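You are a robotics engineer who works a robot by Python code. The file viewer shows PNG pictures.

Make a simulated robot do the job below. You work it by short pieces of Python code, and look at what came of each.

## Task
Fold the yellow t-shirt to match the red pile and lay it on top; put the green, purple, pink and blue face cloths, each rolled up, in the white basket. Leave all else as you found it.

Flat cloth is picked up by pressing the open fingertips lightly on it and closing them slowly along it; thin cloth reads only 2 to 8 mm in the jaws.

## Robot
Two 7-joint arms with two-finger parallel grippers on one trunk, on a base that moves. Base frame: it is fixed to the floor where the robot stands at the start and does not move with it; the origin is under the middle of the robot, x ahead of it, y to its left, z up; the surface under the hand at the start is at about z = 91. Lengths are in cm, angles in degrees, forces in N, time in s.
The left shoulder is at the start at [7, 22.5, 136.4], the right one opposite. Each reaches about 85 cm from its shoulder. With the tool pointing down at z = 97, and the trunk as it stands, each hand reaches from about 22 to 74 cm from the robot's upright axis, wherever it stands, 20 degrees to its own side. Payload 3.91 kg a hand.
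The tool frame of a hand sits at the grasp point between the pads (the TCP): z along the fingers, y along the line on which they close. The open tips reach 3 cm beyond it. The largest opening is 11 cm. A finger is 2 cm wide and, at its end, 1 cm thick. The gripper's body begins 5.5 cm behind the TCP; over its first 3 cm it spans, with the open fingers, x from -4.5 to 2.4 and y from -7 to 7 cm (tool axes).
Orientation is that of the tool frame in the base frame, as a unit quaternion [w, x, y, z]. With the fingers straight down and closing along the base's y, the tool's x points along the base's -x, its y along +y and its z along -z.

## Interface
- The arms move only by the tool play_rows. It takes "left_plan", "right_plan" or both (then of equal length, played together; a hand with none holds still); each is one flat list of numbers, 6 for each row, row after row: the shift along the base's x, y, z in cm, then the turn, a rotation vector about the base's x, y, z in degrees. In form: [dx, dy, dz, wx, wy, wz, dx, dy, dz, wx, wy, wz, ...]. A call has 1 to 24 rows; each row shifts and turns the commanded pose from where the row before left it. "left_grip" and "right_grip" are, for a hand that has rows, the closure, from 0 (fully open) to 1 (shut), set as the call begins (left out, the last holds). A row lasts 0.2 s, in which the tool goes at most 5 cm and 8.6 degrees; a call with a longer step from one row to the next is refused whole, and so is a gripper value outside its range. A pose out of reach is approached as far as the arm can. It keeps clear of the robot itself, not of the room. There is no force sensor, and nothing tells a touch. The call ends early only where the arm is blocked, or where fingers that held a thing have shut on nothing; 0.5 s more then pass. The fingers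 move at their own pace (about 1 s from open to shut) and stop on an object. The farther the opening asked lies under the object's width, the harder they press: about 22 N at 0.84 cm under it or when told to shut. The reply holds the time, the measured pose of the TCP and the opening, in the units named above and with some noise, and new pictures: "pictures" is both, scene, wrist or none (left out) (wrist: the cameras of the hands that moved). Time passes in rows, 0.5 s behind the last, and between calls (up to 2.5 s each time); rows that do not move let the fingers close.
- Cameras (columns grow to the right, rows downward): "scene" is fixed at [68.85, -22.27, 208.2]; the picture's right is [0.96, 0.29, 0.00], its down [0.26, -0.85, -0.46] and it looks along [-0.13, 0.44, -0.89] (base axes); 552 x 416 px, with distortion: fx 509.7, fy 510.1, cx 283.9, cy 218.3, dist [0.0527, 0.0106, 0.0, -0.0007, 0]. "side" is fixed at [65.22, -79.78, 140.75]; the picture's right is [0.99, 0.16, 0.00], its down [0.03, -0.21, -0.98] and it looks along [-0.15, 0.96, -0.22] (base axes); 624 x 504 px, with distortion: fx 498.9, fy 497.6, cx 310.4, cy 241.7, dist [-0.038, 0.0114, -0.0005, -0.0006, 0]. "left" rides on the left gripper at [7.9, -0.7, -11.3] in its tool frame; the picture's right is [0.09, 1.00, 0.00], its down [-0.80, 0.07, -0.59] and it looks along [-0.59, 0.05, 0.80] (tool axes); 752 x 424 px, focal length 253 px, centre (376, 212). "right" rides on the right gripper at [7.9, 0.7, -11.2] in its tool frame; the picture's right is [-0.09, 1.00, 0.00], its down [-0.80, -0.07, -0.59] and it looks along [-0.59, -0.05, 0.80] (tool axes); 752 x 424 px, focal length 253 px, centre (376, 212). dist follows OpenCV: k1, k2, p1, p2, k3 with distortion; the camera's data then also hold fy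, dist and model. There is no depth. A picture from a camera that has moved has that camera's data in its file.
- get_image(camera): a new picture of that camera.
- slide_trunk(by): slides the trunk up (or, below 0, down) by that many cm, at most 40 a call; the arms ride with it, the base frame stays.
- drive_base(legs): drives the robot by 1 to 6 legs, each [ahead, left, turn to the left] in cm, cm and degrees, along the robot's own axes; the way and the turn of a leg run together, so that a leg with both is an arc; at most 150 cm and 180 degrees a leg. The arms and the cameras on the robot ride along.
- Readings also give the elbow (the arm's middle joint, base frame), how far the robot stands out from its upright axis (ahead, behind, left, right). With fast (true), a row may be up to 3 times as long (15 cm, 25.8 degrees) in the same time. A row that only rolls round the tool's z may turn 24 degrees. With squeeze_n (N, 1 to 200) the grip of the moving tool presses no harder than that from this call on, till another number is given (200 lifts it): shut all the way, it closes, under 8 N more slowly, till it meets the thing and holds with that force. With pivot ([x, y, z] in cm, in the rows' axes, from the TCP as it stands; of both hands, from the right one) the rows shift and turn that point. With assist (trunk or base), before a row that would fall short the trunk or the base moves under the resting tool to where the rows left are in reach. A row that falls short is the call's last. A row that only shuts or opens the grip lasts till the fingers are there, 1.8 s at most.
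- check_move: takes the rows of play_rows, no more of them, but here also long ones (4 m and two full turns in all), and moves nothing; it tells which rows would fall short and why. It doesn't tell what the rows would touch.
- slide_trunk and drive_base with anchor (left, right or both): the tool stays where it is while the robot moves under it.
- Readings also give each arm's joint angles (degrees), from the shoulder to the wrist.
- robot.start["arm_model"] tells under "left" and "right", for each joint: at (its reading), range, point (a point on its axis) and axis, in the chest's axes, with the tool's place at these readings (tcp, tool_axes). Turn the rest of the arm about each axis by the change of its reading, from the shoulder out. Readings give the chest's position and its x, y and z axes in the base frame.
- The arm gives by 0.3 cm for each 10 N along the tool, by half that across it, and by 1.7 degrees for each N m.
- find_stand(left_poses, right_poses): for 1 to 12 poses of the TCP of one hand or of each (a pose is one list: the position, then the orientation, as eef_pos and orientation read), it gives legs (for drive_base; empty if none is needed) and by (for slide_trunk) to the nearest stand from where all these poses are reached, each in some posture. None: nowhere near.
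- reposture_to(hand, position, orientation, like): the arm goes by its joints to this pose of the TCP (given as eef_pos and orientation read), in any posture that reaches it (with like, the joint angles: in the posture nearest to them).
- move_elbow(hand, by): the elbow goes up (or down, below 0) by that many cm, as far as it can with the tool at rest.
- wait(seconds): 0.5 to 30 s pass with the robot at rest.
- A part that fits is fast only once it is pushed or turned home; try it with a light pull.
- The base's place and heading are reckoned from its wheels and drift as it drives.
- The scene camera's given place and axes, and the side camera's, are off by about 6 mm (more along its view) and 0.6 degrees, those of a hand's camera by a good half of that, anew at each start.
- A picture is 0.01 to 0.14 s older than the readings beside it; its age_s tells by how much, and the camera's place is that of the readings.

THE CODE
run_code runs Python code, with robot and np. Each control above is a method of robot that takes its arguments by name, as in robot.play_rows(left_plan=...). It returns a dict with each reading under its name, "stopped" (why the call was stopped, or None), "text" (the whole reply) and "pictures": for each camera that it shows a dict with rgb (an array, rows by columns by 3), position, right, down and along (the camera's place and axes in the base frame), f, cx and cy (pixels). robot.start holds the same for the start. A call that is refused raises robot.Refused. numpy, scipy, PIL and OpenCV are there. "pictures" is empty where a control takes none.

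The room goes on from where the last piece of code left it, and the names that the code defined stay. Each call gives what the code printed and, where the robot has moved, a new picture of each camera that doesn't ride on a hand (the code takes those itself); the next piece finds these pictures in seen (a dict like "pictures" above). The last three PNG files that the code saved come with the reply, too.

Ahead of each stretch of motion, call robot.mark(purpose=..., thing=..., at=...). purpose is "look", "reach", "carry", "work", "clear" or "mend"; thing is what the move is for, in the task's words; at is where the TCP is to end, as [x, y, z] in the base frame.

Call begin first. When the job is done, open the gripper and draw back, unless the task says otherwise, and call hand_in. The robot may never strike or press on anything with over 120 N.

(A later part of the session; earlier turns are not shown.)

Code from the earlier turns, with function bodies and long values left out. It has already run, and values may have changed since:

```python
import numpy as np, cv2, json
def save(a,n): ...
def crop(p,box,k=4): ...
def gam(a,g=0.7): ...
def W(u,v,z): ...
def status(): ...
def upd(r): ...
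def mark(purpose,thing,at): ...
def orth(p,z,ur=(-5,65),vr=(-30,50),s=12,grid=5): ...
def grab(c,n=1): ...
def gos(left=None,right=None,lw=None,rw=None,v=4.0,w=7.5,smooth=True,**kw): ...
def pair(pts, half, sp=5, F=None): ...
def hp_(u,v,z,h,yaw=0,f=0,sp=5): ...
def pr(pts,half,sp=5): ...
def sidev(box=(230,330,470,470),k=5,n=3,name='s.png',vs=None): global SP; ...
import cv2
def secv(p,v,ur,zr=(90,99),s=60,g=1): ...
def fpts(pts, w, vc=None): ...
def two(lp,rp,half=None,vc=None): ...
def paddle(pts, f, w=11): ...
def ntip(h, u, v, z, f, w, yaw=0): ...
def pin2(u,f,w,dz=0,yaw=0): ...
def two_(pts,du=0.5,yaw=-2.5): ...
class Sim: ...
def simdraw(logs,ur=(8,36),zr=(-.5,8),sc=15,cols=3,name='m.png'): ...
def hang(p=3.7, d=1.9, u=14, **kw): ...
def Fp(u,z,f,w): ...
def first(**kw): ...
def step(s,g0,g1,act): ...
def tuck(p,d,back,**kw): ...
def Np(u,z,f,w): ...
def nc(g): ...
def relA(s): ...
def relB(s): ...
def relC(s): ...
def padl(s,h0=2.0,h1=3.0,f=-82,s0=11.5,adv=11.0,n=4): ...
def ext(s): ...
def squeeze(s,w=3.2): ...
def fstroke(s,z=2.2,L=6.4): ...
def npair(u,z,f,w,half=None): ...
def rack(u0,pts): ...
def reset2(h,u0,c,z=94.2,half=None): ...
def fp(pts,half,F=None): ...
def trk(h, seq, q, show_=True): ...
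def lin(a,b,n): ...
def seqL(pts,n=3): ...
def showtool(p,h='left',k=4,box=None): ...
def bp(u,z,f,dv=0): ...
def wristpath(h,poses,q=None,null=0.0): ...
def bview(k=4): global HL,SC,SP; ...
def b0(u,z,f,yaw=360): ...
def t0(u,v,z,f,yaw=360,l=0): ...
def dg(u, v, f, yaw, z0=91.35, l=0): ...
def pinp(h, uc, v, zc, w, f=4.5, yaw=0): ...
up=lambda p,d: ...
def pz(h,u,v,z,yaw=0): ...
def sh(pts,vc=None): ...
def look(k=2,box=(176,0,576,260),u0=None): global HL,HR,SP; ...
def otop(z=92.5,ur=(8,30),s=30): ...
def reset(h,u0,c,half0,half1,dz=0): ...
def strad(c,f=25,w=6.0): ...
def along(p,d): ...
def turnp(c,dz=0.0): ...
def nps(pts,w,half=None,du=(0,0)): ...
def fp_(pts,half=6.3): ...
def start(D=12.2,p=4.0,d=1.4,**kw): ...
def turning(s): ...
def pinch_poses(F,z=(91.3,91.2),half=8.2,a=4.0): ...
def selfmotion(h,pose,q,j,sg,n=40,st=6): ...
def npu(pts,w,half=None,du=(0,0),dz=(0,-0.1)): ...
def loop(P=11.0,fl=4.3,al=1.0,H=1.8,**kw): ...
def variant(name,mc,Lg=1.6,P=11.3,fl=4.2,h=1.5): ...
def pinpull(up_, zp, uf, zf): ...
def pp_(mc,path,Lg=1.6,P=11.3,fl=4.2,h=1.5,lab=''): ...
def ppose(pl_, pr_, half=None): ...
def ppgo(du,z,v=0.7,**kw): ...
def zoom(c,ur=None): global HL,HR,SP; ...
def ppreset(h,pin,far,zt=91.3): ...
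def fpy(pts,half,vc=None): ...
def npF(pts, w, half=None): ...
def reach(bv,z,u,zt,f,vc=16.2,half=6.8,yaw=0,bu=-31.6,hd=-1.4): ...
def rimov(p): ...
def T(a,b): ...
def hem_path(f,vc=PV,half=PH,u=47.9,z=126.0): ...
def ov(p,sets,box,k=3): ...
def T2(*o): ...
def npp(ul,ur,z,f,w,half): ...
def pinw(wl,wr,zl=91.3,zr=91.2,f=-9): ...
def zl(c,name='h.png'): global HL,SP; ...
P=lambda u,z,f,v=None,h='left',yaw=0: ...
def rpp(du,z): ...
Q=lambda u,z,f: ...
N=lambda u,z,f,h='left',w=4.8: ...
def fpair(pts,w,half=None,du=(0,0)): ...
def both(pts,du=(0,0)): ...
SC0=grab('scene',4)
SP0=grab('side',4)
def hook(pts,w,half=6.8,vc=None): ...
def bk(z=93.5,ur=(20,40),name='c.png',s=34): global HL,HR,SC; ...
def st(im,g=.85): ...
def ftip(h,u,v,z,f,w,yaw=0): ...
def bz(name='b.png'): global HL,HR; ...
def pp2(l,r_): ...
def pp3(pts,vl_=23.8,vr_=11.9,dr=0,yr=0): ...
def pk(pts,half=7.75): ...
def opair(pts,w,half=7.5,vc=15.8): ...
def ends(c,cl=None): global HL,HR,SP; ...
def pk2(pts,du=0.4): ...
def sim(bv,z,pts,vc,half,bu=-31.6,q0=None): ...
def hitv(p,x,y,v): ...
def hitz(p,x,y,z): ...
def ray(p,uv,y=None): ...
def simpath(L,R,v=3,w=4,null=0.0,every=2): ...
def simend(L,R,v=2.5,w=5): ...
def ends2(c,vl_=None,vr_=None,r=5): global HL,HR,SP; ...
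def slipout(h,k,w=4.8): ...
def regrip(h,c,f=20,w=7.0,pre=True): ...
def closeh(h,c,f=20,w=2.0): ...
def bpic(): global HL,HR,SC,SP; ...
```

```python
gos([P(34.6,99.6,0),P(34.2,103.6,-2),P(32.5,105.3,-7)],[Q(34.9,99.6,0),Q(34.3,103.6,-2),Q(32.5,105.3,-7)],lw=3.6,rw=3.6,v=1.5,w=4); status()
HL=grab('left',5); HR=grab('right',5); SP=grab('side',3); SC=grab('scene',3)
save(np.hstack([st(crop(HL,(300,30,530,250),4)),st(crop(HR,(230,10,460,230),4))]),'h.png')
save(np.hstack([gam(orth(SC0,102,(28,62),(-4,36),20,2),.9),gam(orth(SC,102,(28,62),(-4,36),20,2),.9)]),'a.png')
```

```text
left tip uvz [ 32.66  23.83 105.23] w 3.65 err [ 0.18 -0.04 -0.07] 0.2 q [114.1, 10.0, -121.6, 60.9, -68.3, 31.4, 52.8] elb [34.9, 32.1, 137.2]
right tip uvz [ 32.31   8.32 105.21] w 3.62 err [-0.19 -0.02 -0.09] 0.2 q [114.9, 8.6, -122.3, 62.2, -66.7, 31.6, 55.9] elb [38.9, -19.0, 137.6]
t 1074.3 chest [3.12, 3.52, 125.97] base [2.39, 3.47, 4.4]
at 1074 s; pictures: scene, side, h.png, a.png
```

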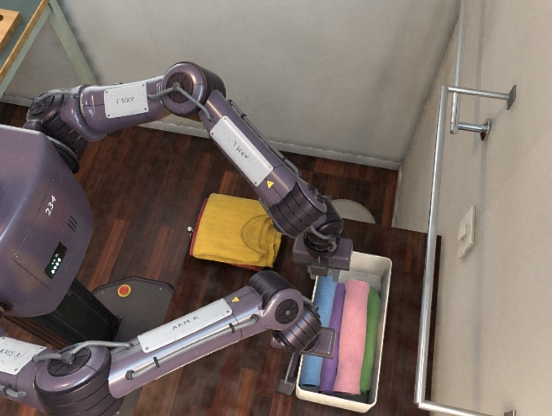

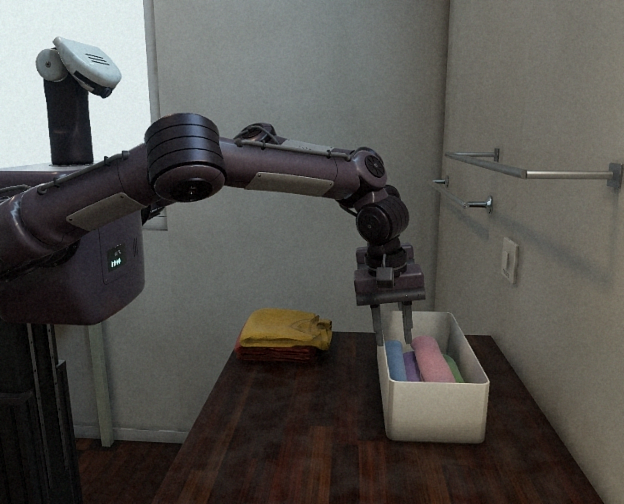

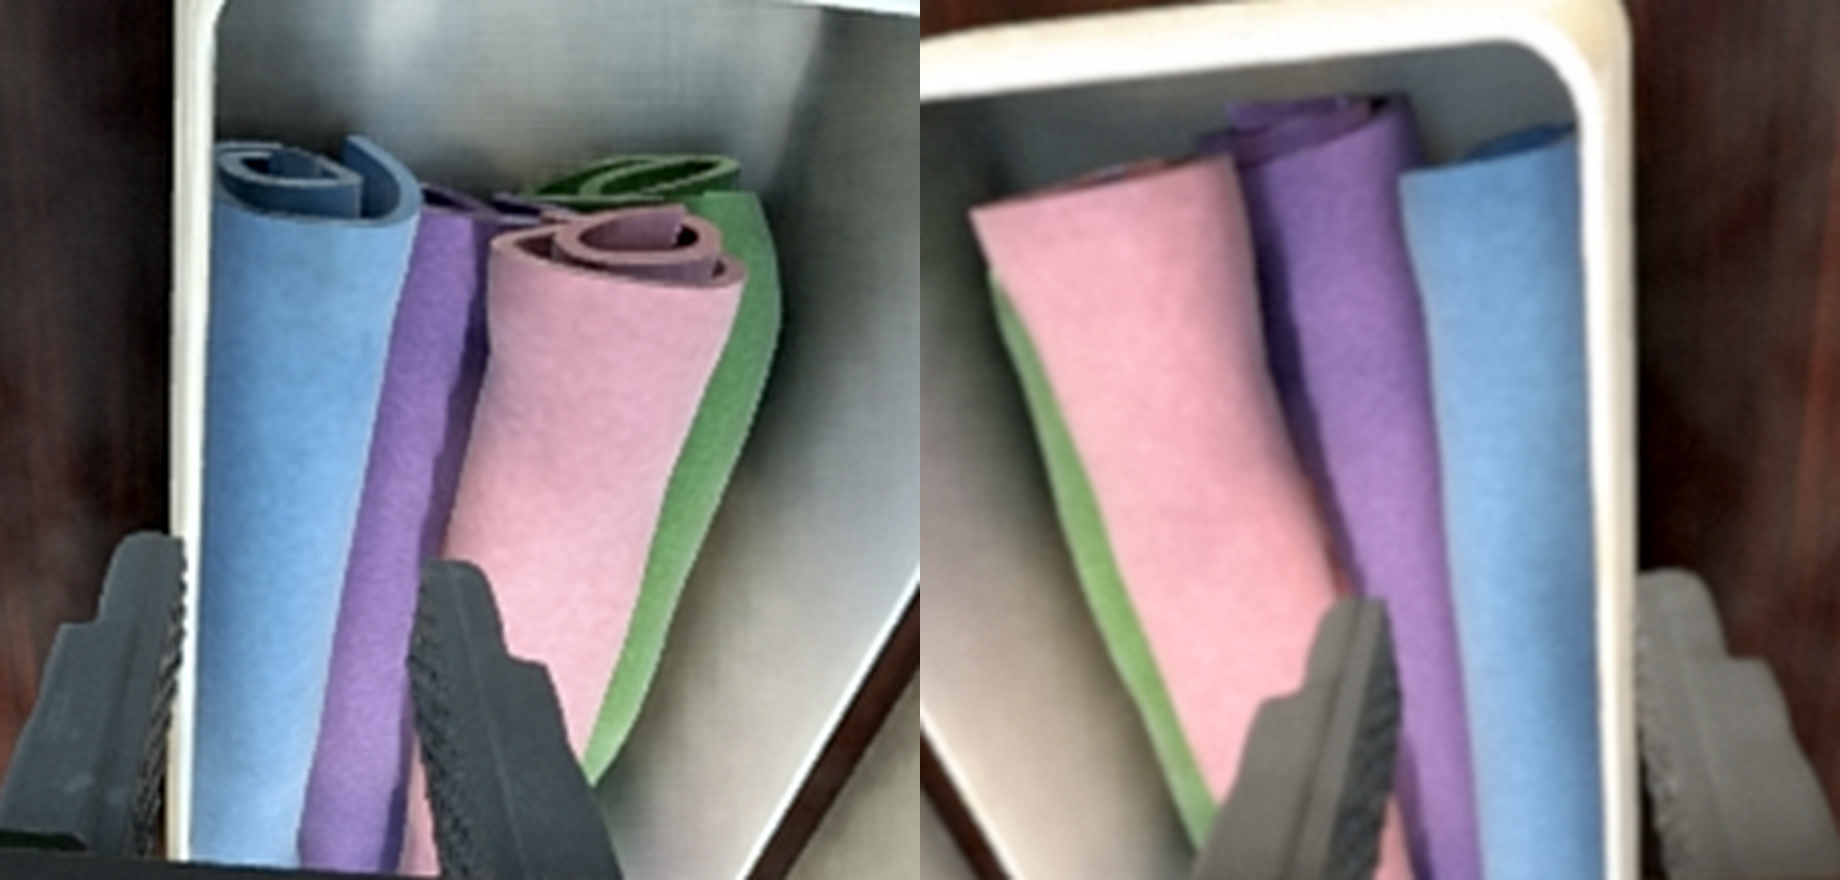

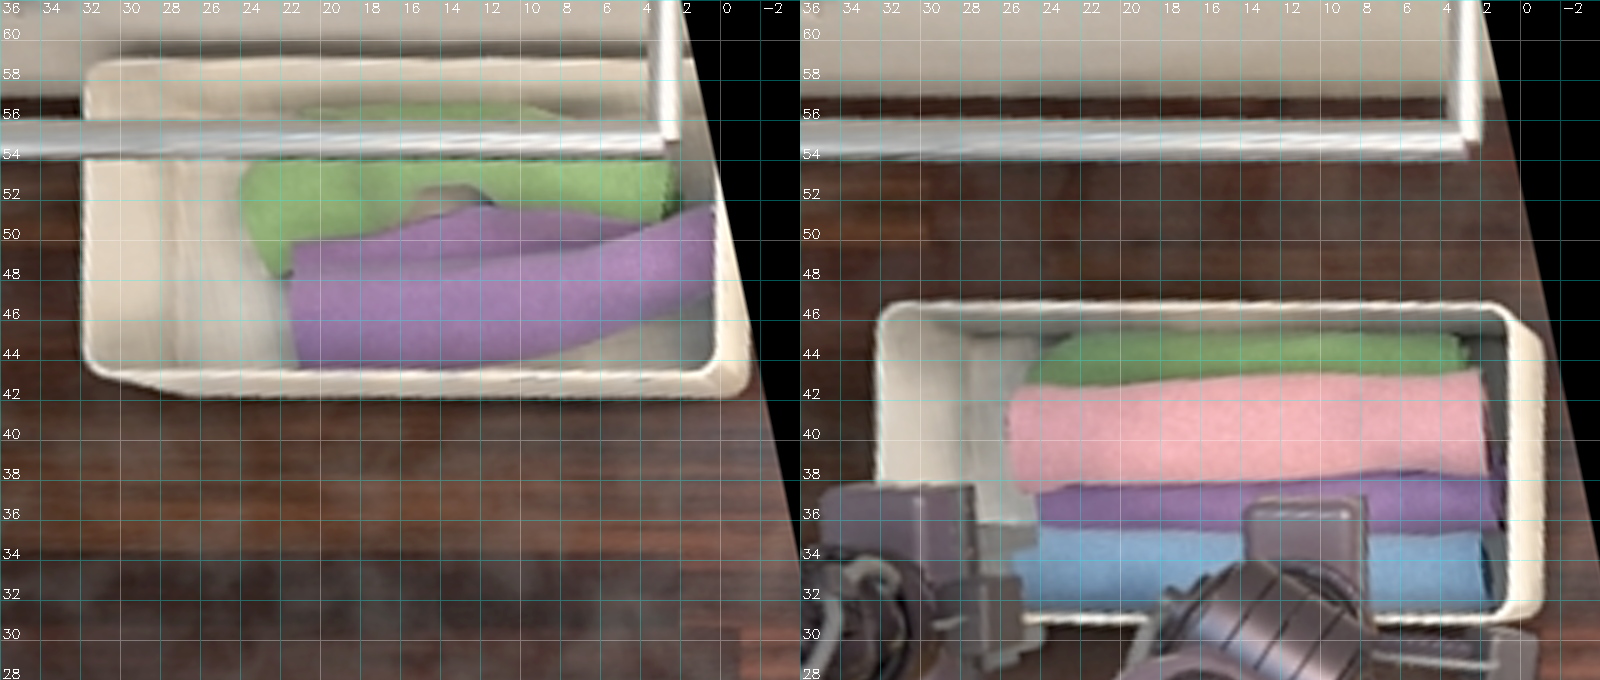

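```python
mark('work','white basket',W(41,16.3,96))
L,R=opair([(30.6,105.0,-11),(29.3,102.8,-14),(29.6,99,-16),(30.5,96.8,-17)],2,7.6,16.3)
L2,R2=opair([(33,96.8,-18.5),(38,96.8,-22),(42.9,96.8,-25)],2,7.6,16.3)
print(simend(L+L2,R+R2,v=1.2,w=4))
gos(L,R,lw=2,rw=2,v=1.8,w=4); status()
gos(L2,R2,v=0.8,w=4); status()
HL=grab('left',5); HR=grab('right',5); SP=grab('side',3); SC=grab('scene',3)
save(np.hstack([gam(orth(SC0,102,(28,62),(-4,36),20,2),.9),gam(orth(SC,102,(28,62),(-4,36),20,2),.9)]),'a.png')
save(np.hstack([gam(crop(SP0,(350,280,620,470),3),.9),gam(crop(SP,(350,280,620,470),3),.9)]),'b.png')
```

```text
['l n23 q[101, 10, -124, 56, -48, 10, 54] minelb 131 minJ6 0', 'r n23 q[101, 6, -126, 54, -47, 11, 56] minelb 131 minJ6 0']
left tip uvz [28.85 23.81 96.06] w 2.05 err [ 0.27 -0.06 -0.15] 0.2 q [108.0, 22.3, -119.9, 86.8, -55.8, 4.3, 65.4] elb [34.1, 38.3, 133.8]
right tip uvz [28.56  8.78 96.17] w 2.02 err [-0.03  0.06 -0.04] 0.3 q [108.6, 19.1, -120.6, 86.2, -55.2, 5.2, 68.1] elb [39.4, -24.4, 134.3]
t 1077.2 chest [3.06, 3.52, 125.99] base [2.39, 3.47, 4.4]
left tip uvz [41.32 23.86 95.8 ] w 2.05 err [ 0.23 -0.03 -0.15] 0.2 q [100.9, 9.9, -123.1, 56.3, -48.4, 9.2, 53.3] elb [36.8, 32.3, 130.6]
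right tip uvz [41.08  8.83 95.91] w 2.02 err [-0.02  0.13 -0.04] 0.1 q [101.5, 6.9, -124.7, 55.7, -47.9, 10.2, 56.2] elb [40.8, -18.0, 130.9]
t 1081.7 chest [3.13, 3.52, 126.07] base [2.39, 3.47, 4.4]
at 1082 s; pictures: scene, side, a.png, b.png
```

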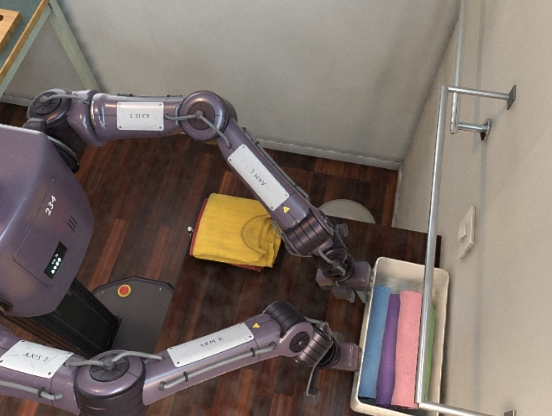

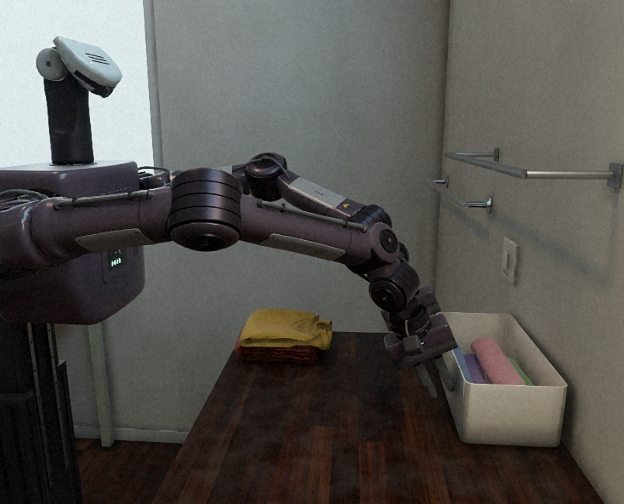

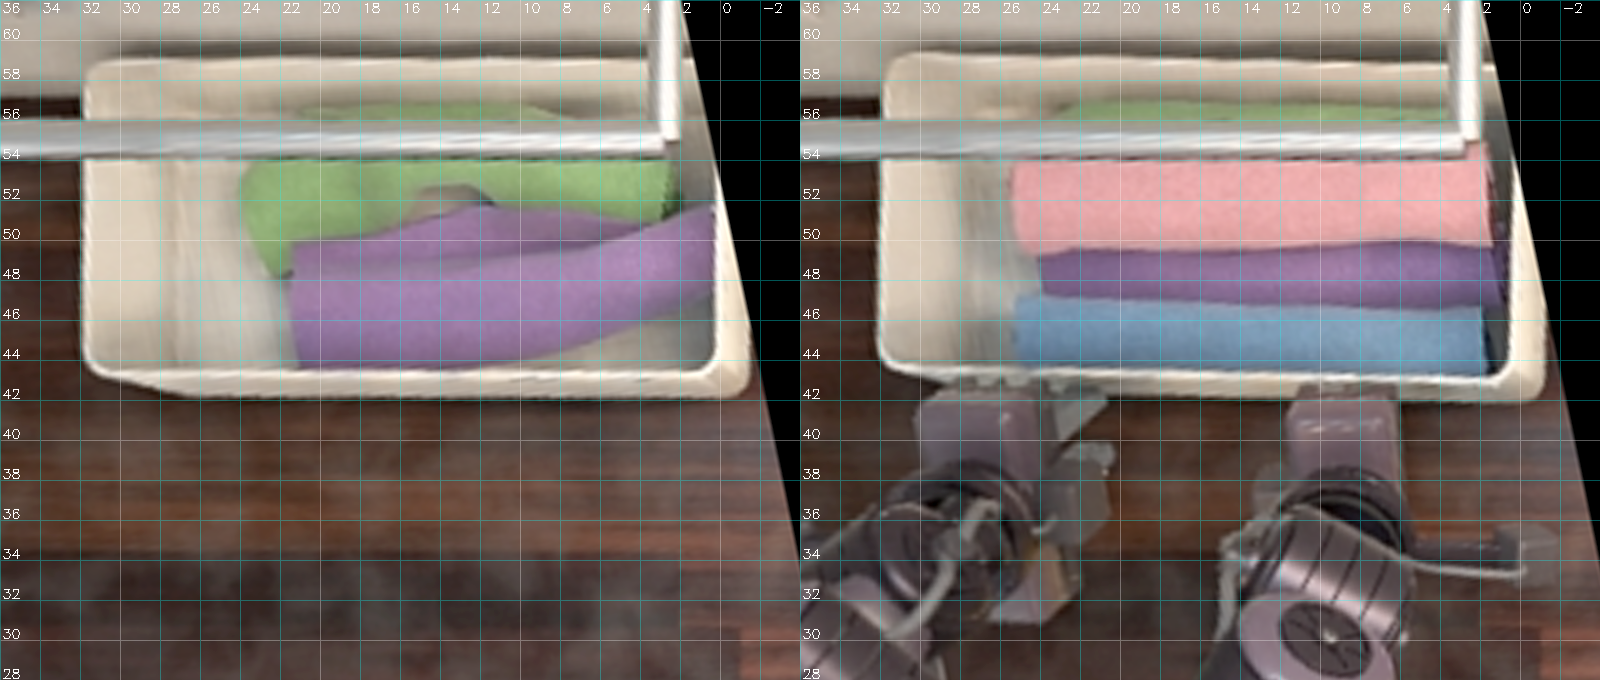

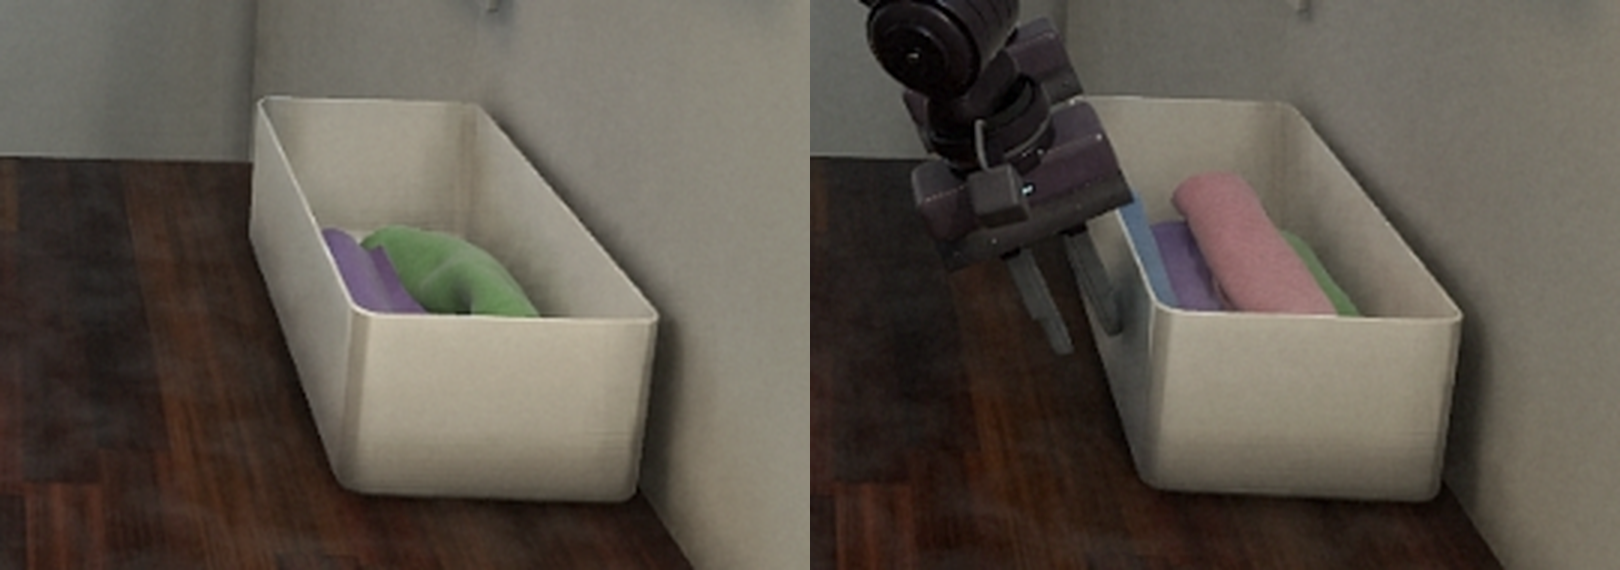

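```python
mark('clear','white basket',W(27,16.3,114))
L,R=pair([(38.6,16.3,97.4,-25),(36.2,16.3,101,-25)],7.6)
gos(L,R,v=2.2,w=4)
L,R=pair([(33,16.3,107,-25),(27,16.3,114,-25)],8.6)
gos(L,R,lw=11,rw=11,v=3,w=4); status()
HL=grab('left',5); HR=grab('right',5); SP=grab('side',4); SC=grab('scene',4)
s0=robot.start['pictures']
save(np.vstack([np.hstack([cv2.resize(s0['scene']['rgb'],None,fx=1.7,fy=1.7),cv2.resize(SC['rgb'],None,fx=1.7,fy=1.7)])]),'a.png')
save(np.hstack([cv2.resize(s0['side']['rgb'],None,fx=1.5,fy=1.5),cv2.resize(SP['rgb'],None,fx=1.5,fy=1.5)]),'b.png')
save(np.hstack([gam(HL['rgb'],.8),gam(HR['rgb'],.8)]),'h.png')
```

```text
left tip uvz [ 27.16  24.83 113.95] w 11.0 err [ 0.17 -0.05 -0.05] 0.1 q [127.8, 29.0, -112.7, 97.4, -67.5, 10.6, 68.3] elb [28.5, 41.0, 142.0]
right tip uvz [ 26.89   7.79 114.04] w 10.98 err [-0.12  0.09  0.03] 0.3 q [129.1, 25.6, -114.0, 97.2, -65.9, 11.6, 71.5] elb [34.1, -27.9, 142.9]
t 1085.6 chest [2.98, 3.52, 125.94] base [2.39, 3.47, 4.4]
at 1086 s; pictures: scene, side, a.png, b.png, h.png
```

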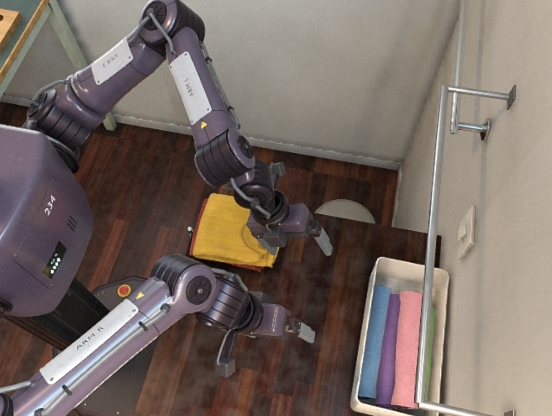

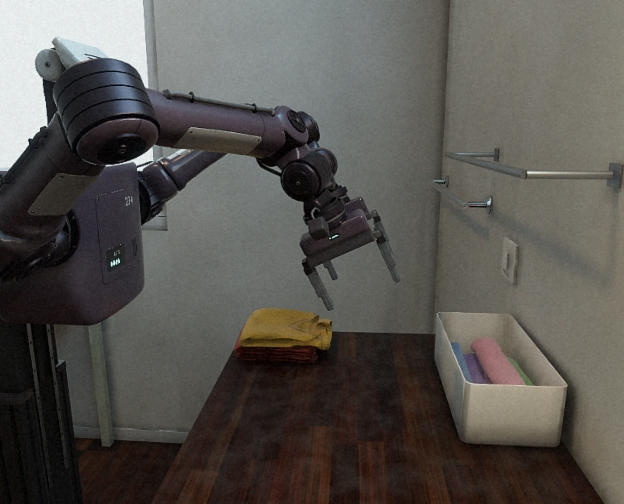

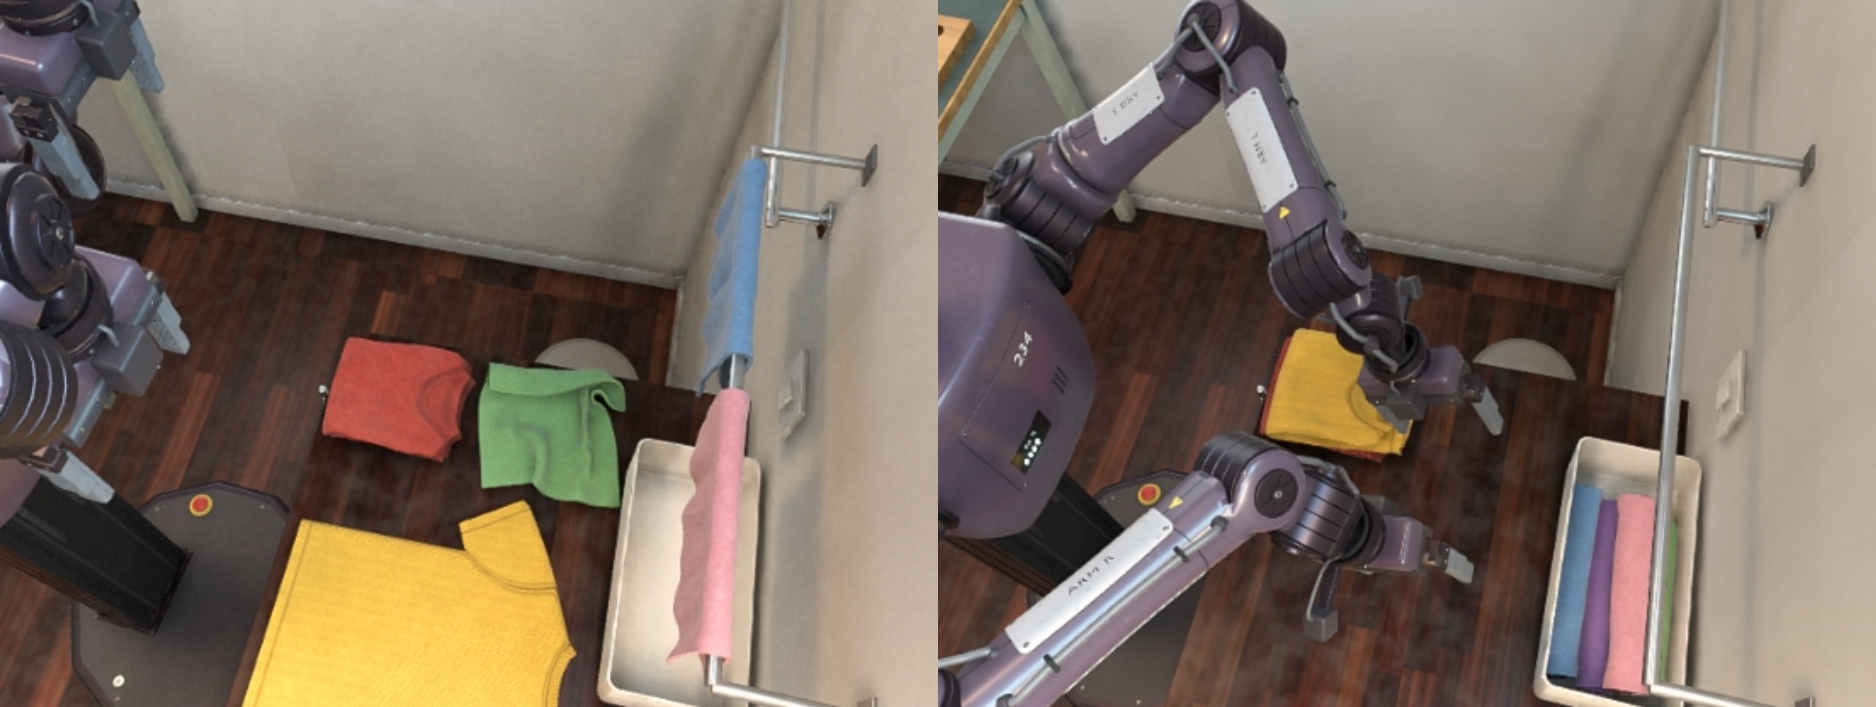

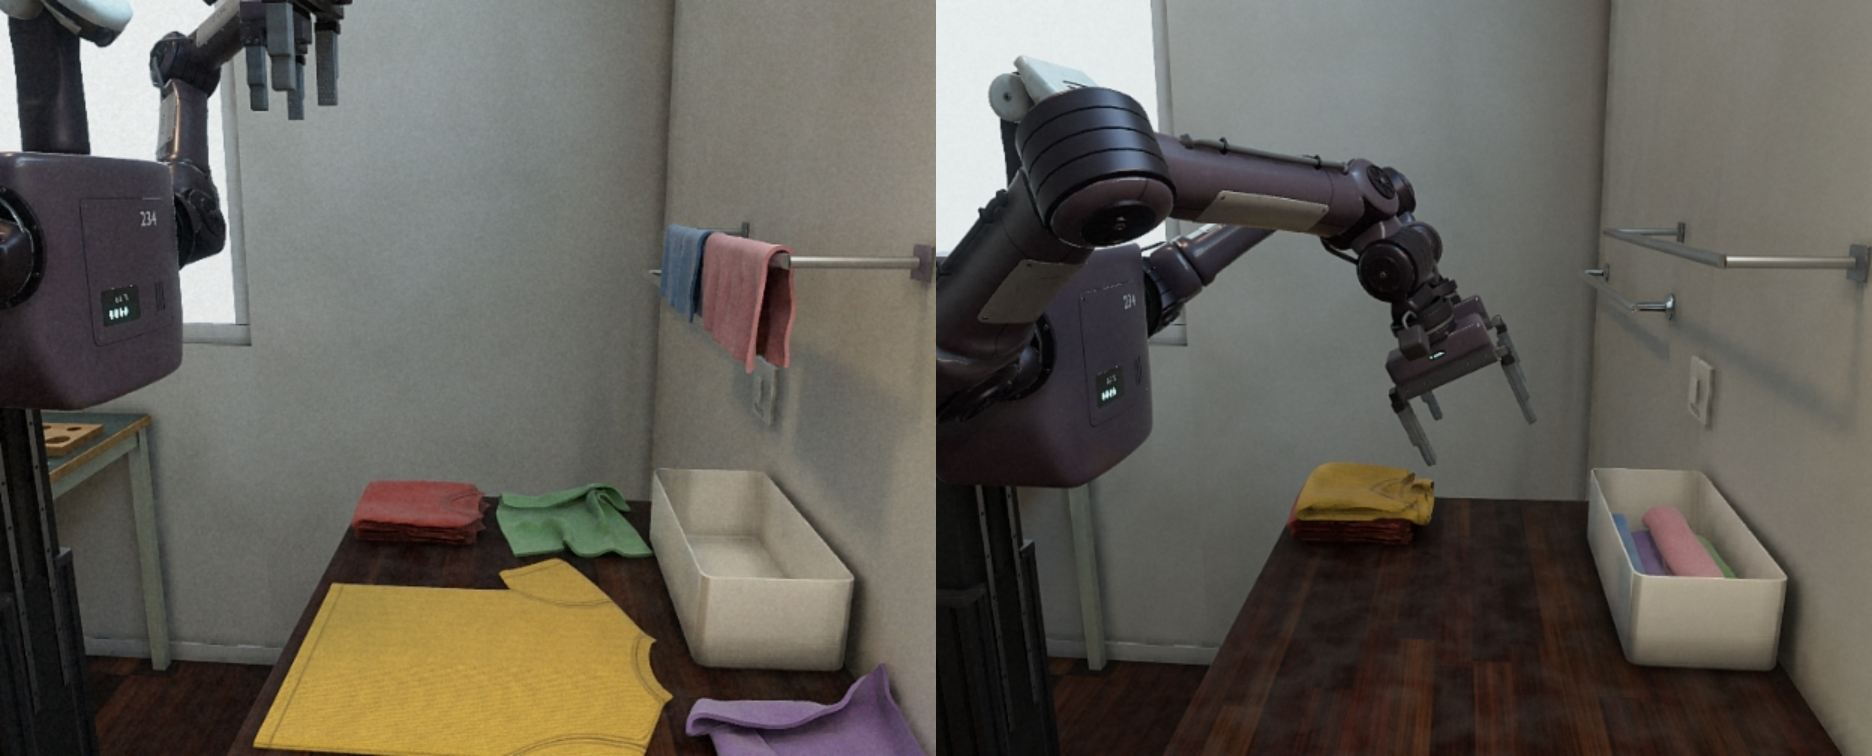

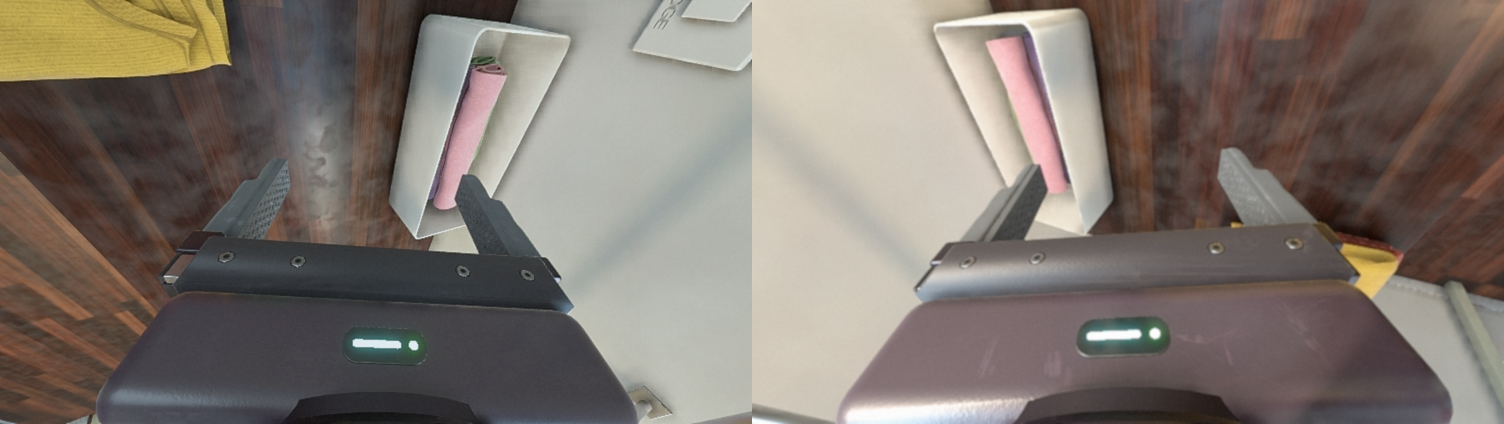

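```python
A=grab('scene',6); A2=grab('side',6)
upd(robot.wait(seconds=4))
B=grab('scene',6); B2=grab('side',6)
d=np.abs(cv2.GaussianBlur(A['rgb'].astype(float),(0,0),1)-cv2.GaussianBlur(B['rgb'].astype(float),(0,0),1)).max(2)
print('basket max diff',d[255:416,350:450].max(),'pile',d[190:275,185:290].max())
save(np.hstack([gam(crop(A,(340,250,460,416),4),.85),gam(crop(B,(340,250,460,416),4),.85),gam(crop(s0['scene'],(440,190,490,273),8),.85),gam(crop(B,(440,190,490,273),8),.85)]),'a.png')
save(np.hstack([gam(crop(s0['side'],(220,295,350,375),7),.8),gam(crop(B2,(220,295,350,375),7),.8)]),'b.png')
```

```text
basket max diff 1.7715091969773198 pile 25.506262729401925
at 1090 s; pictures: scene, side, a.png, b.png
```

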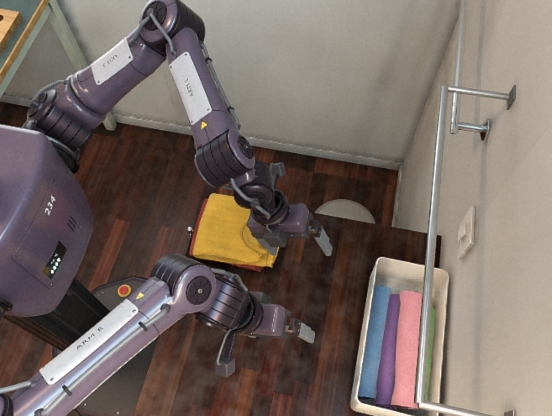

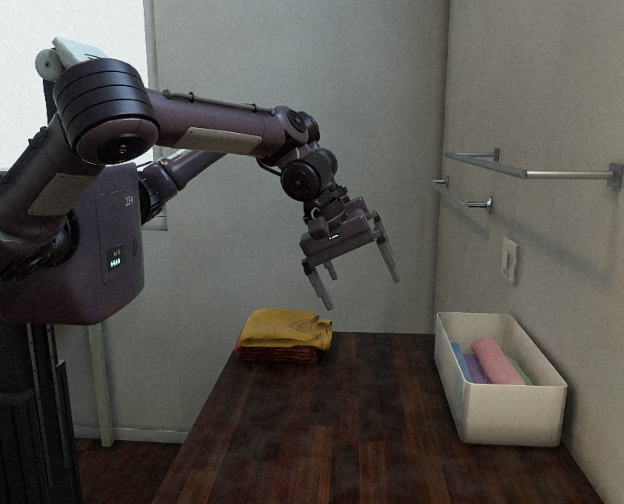

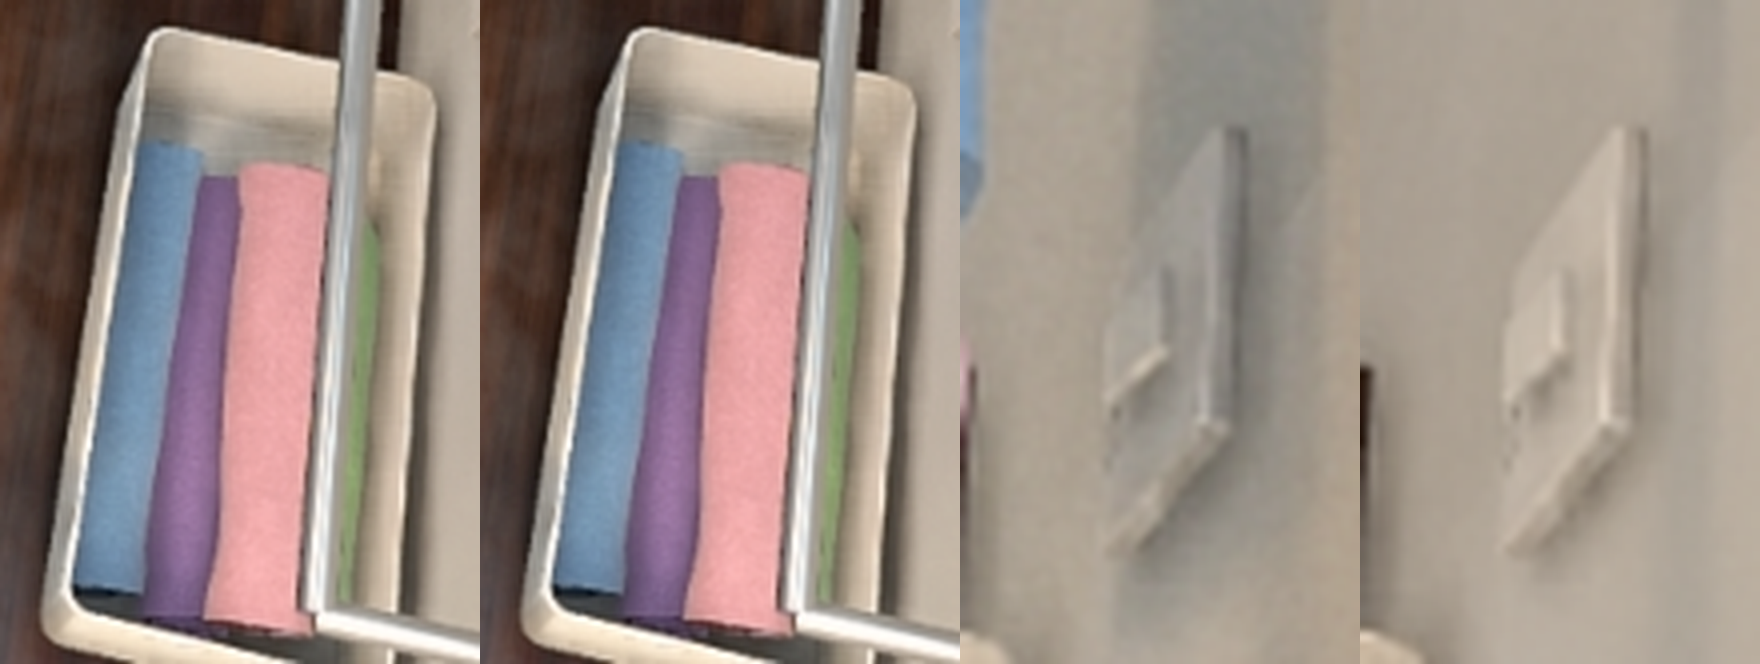

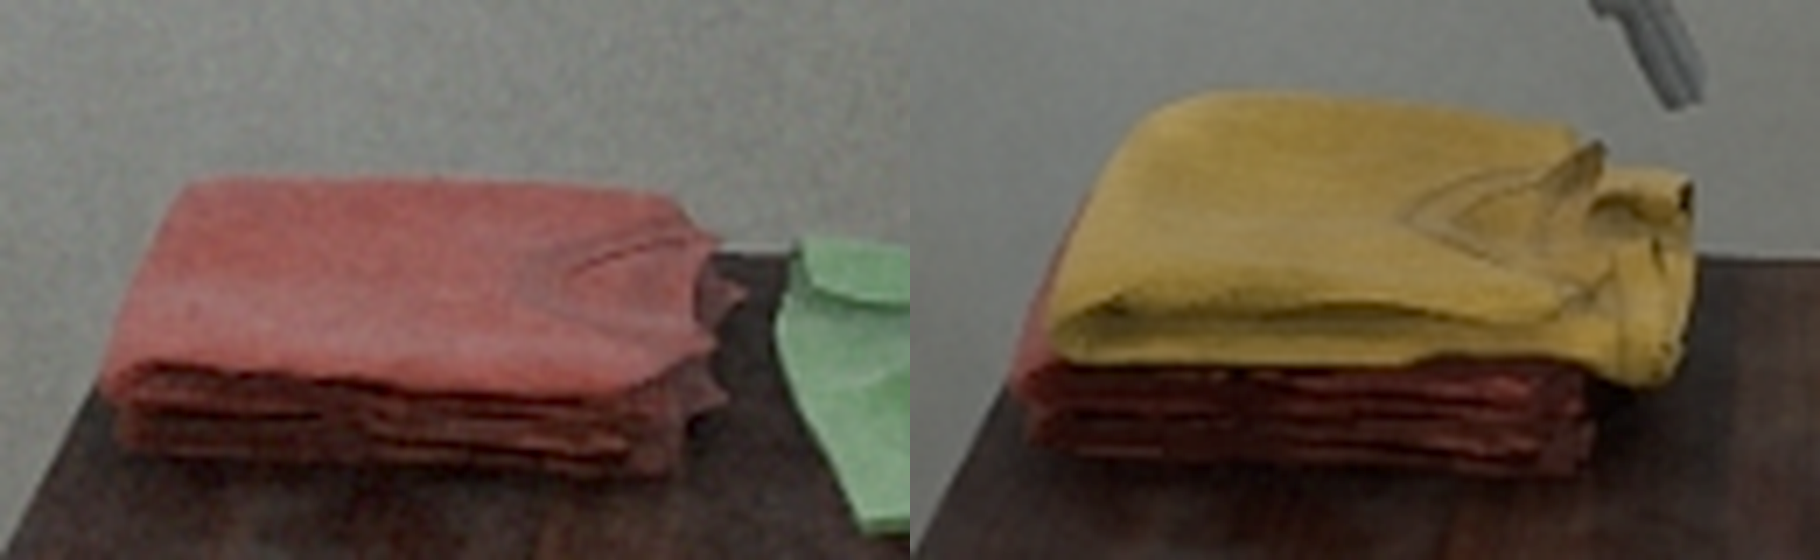

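Request:
hand_in()

```text
Handed in.
```

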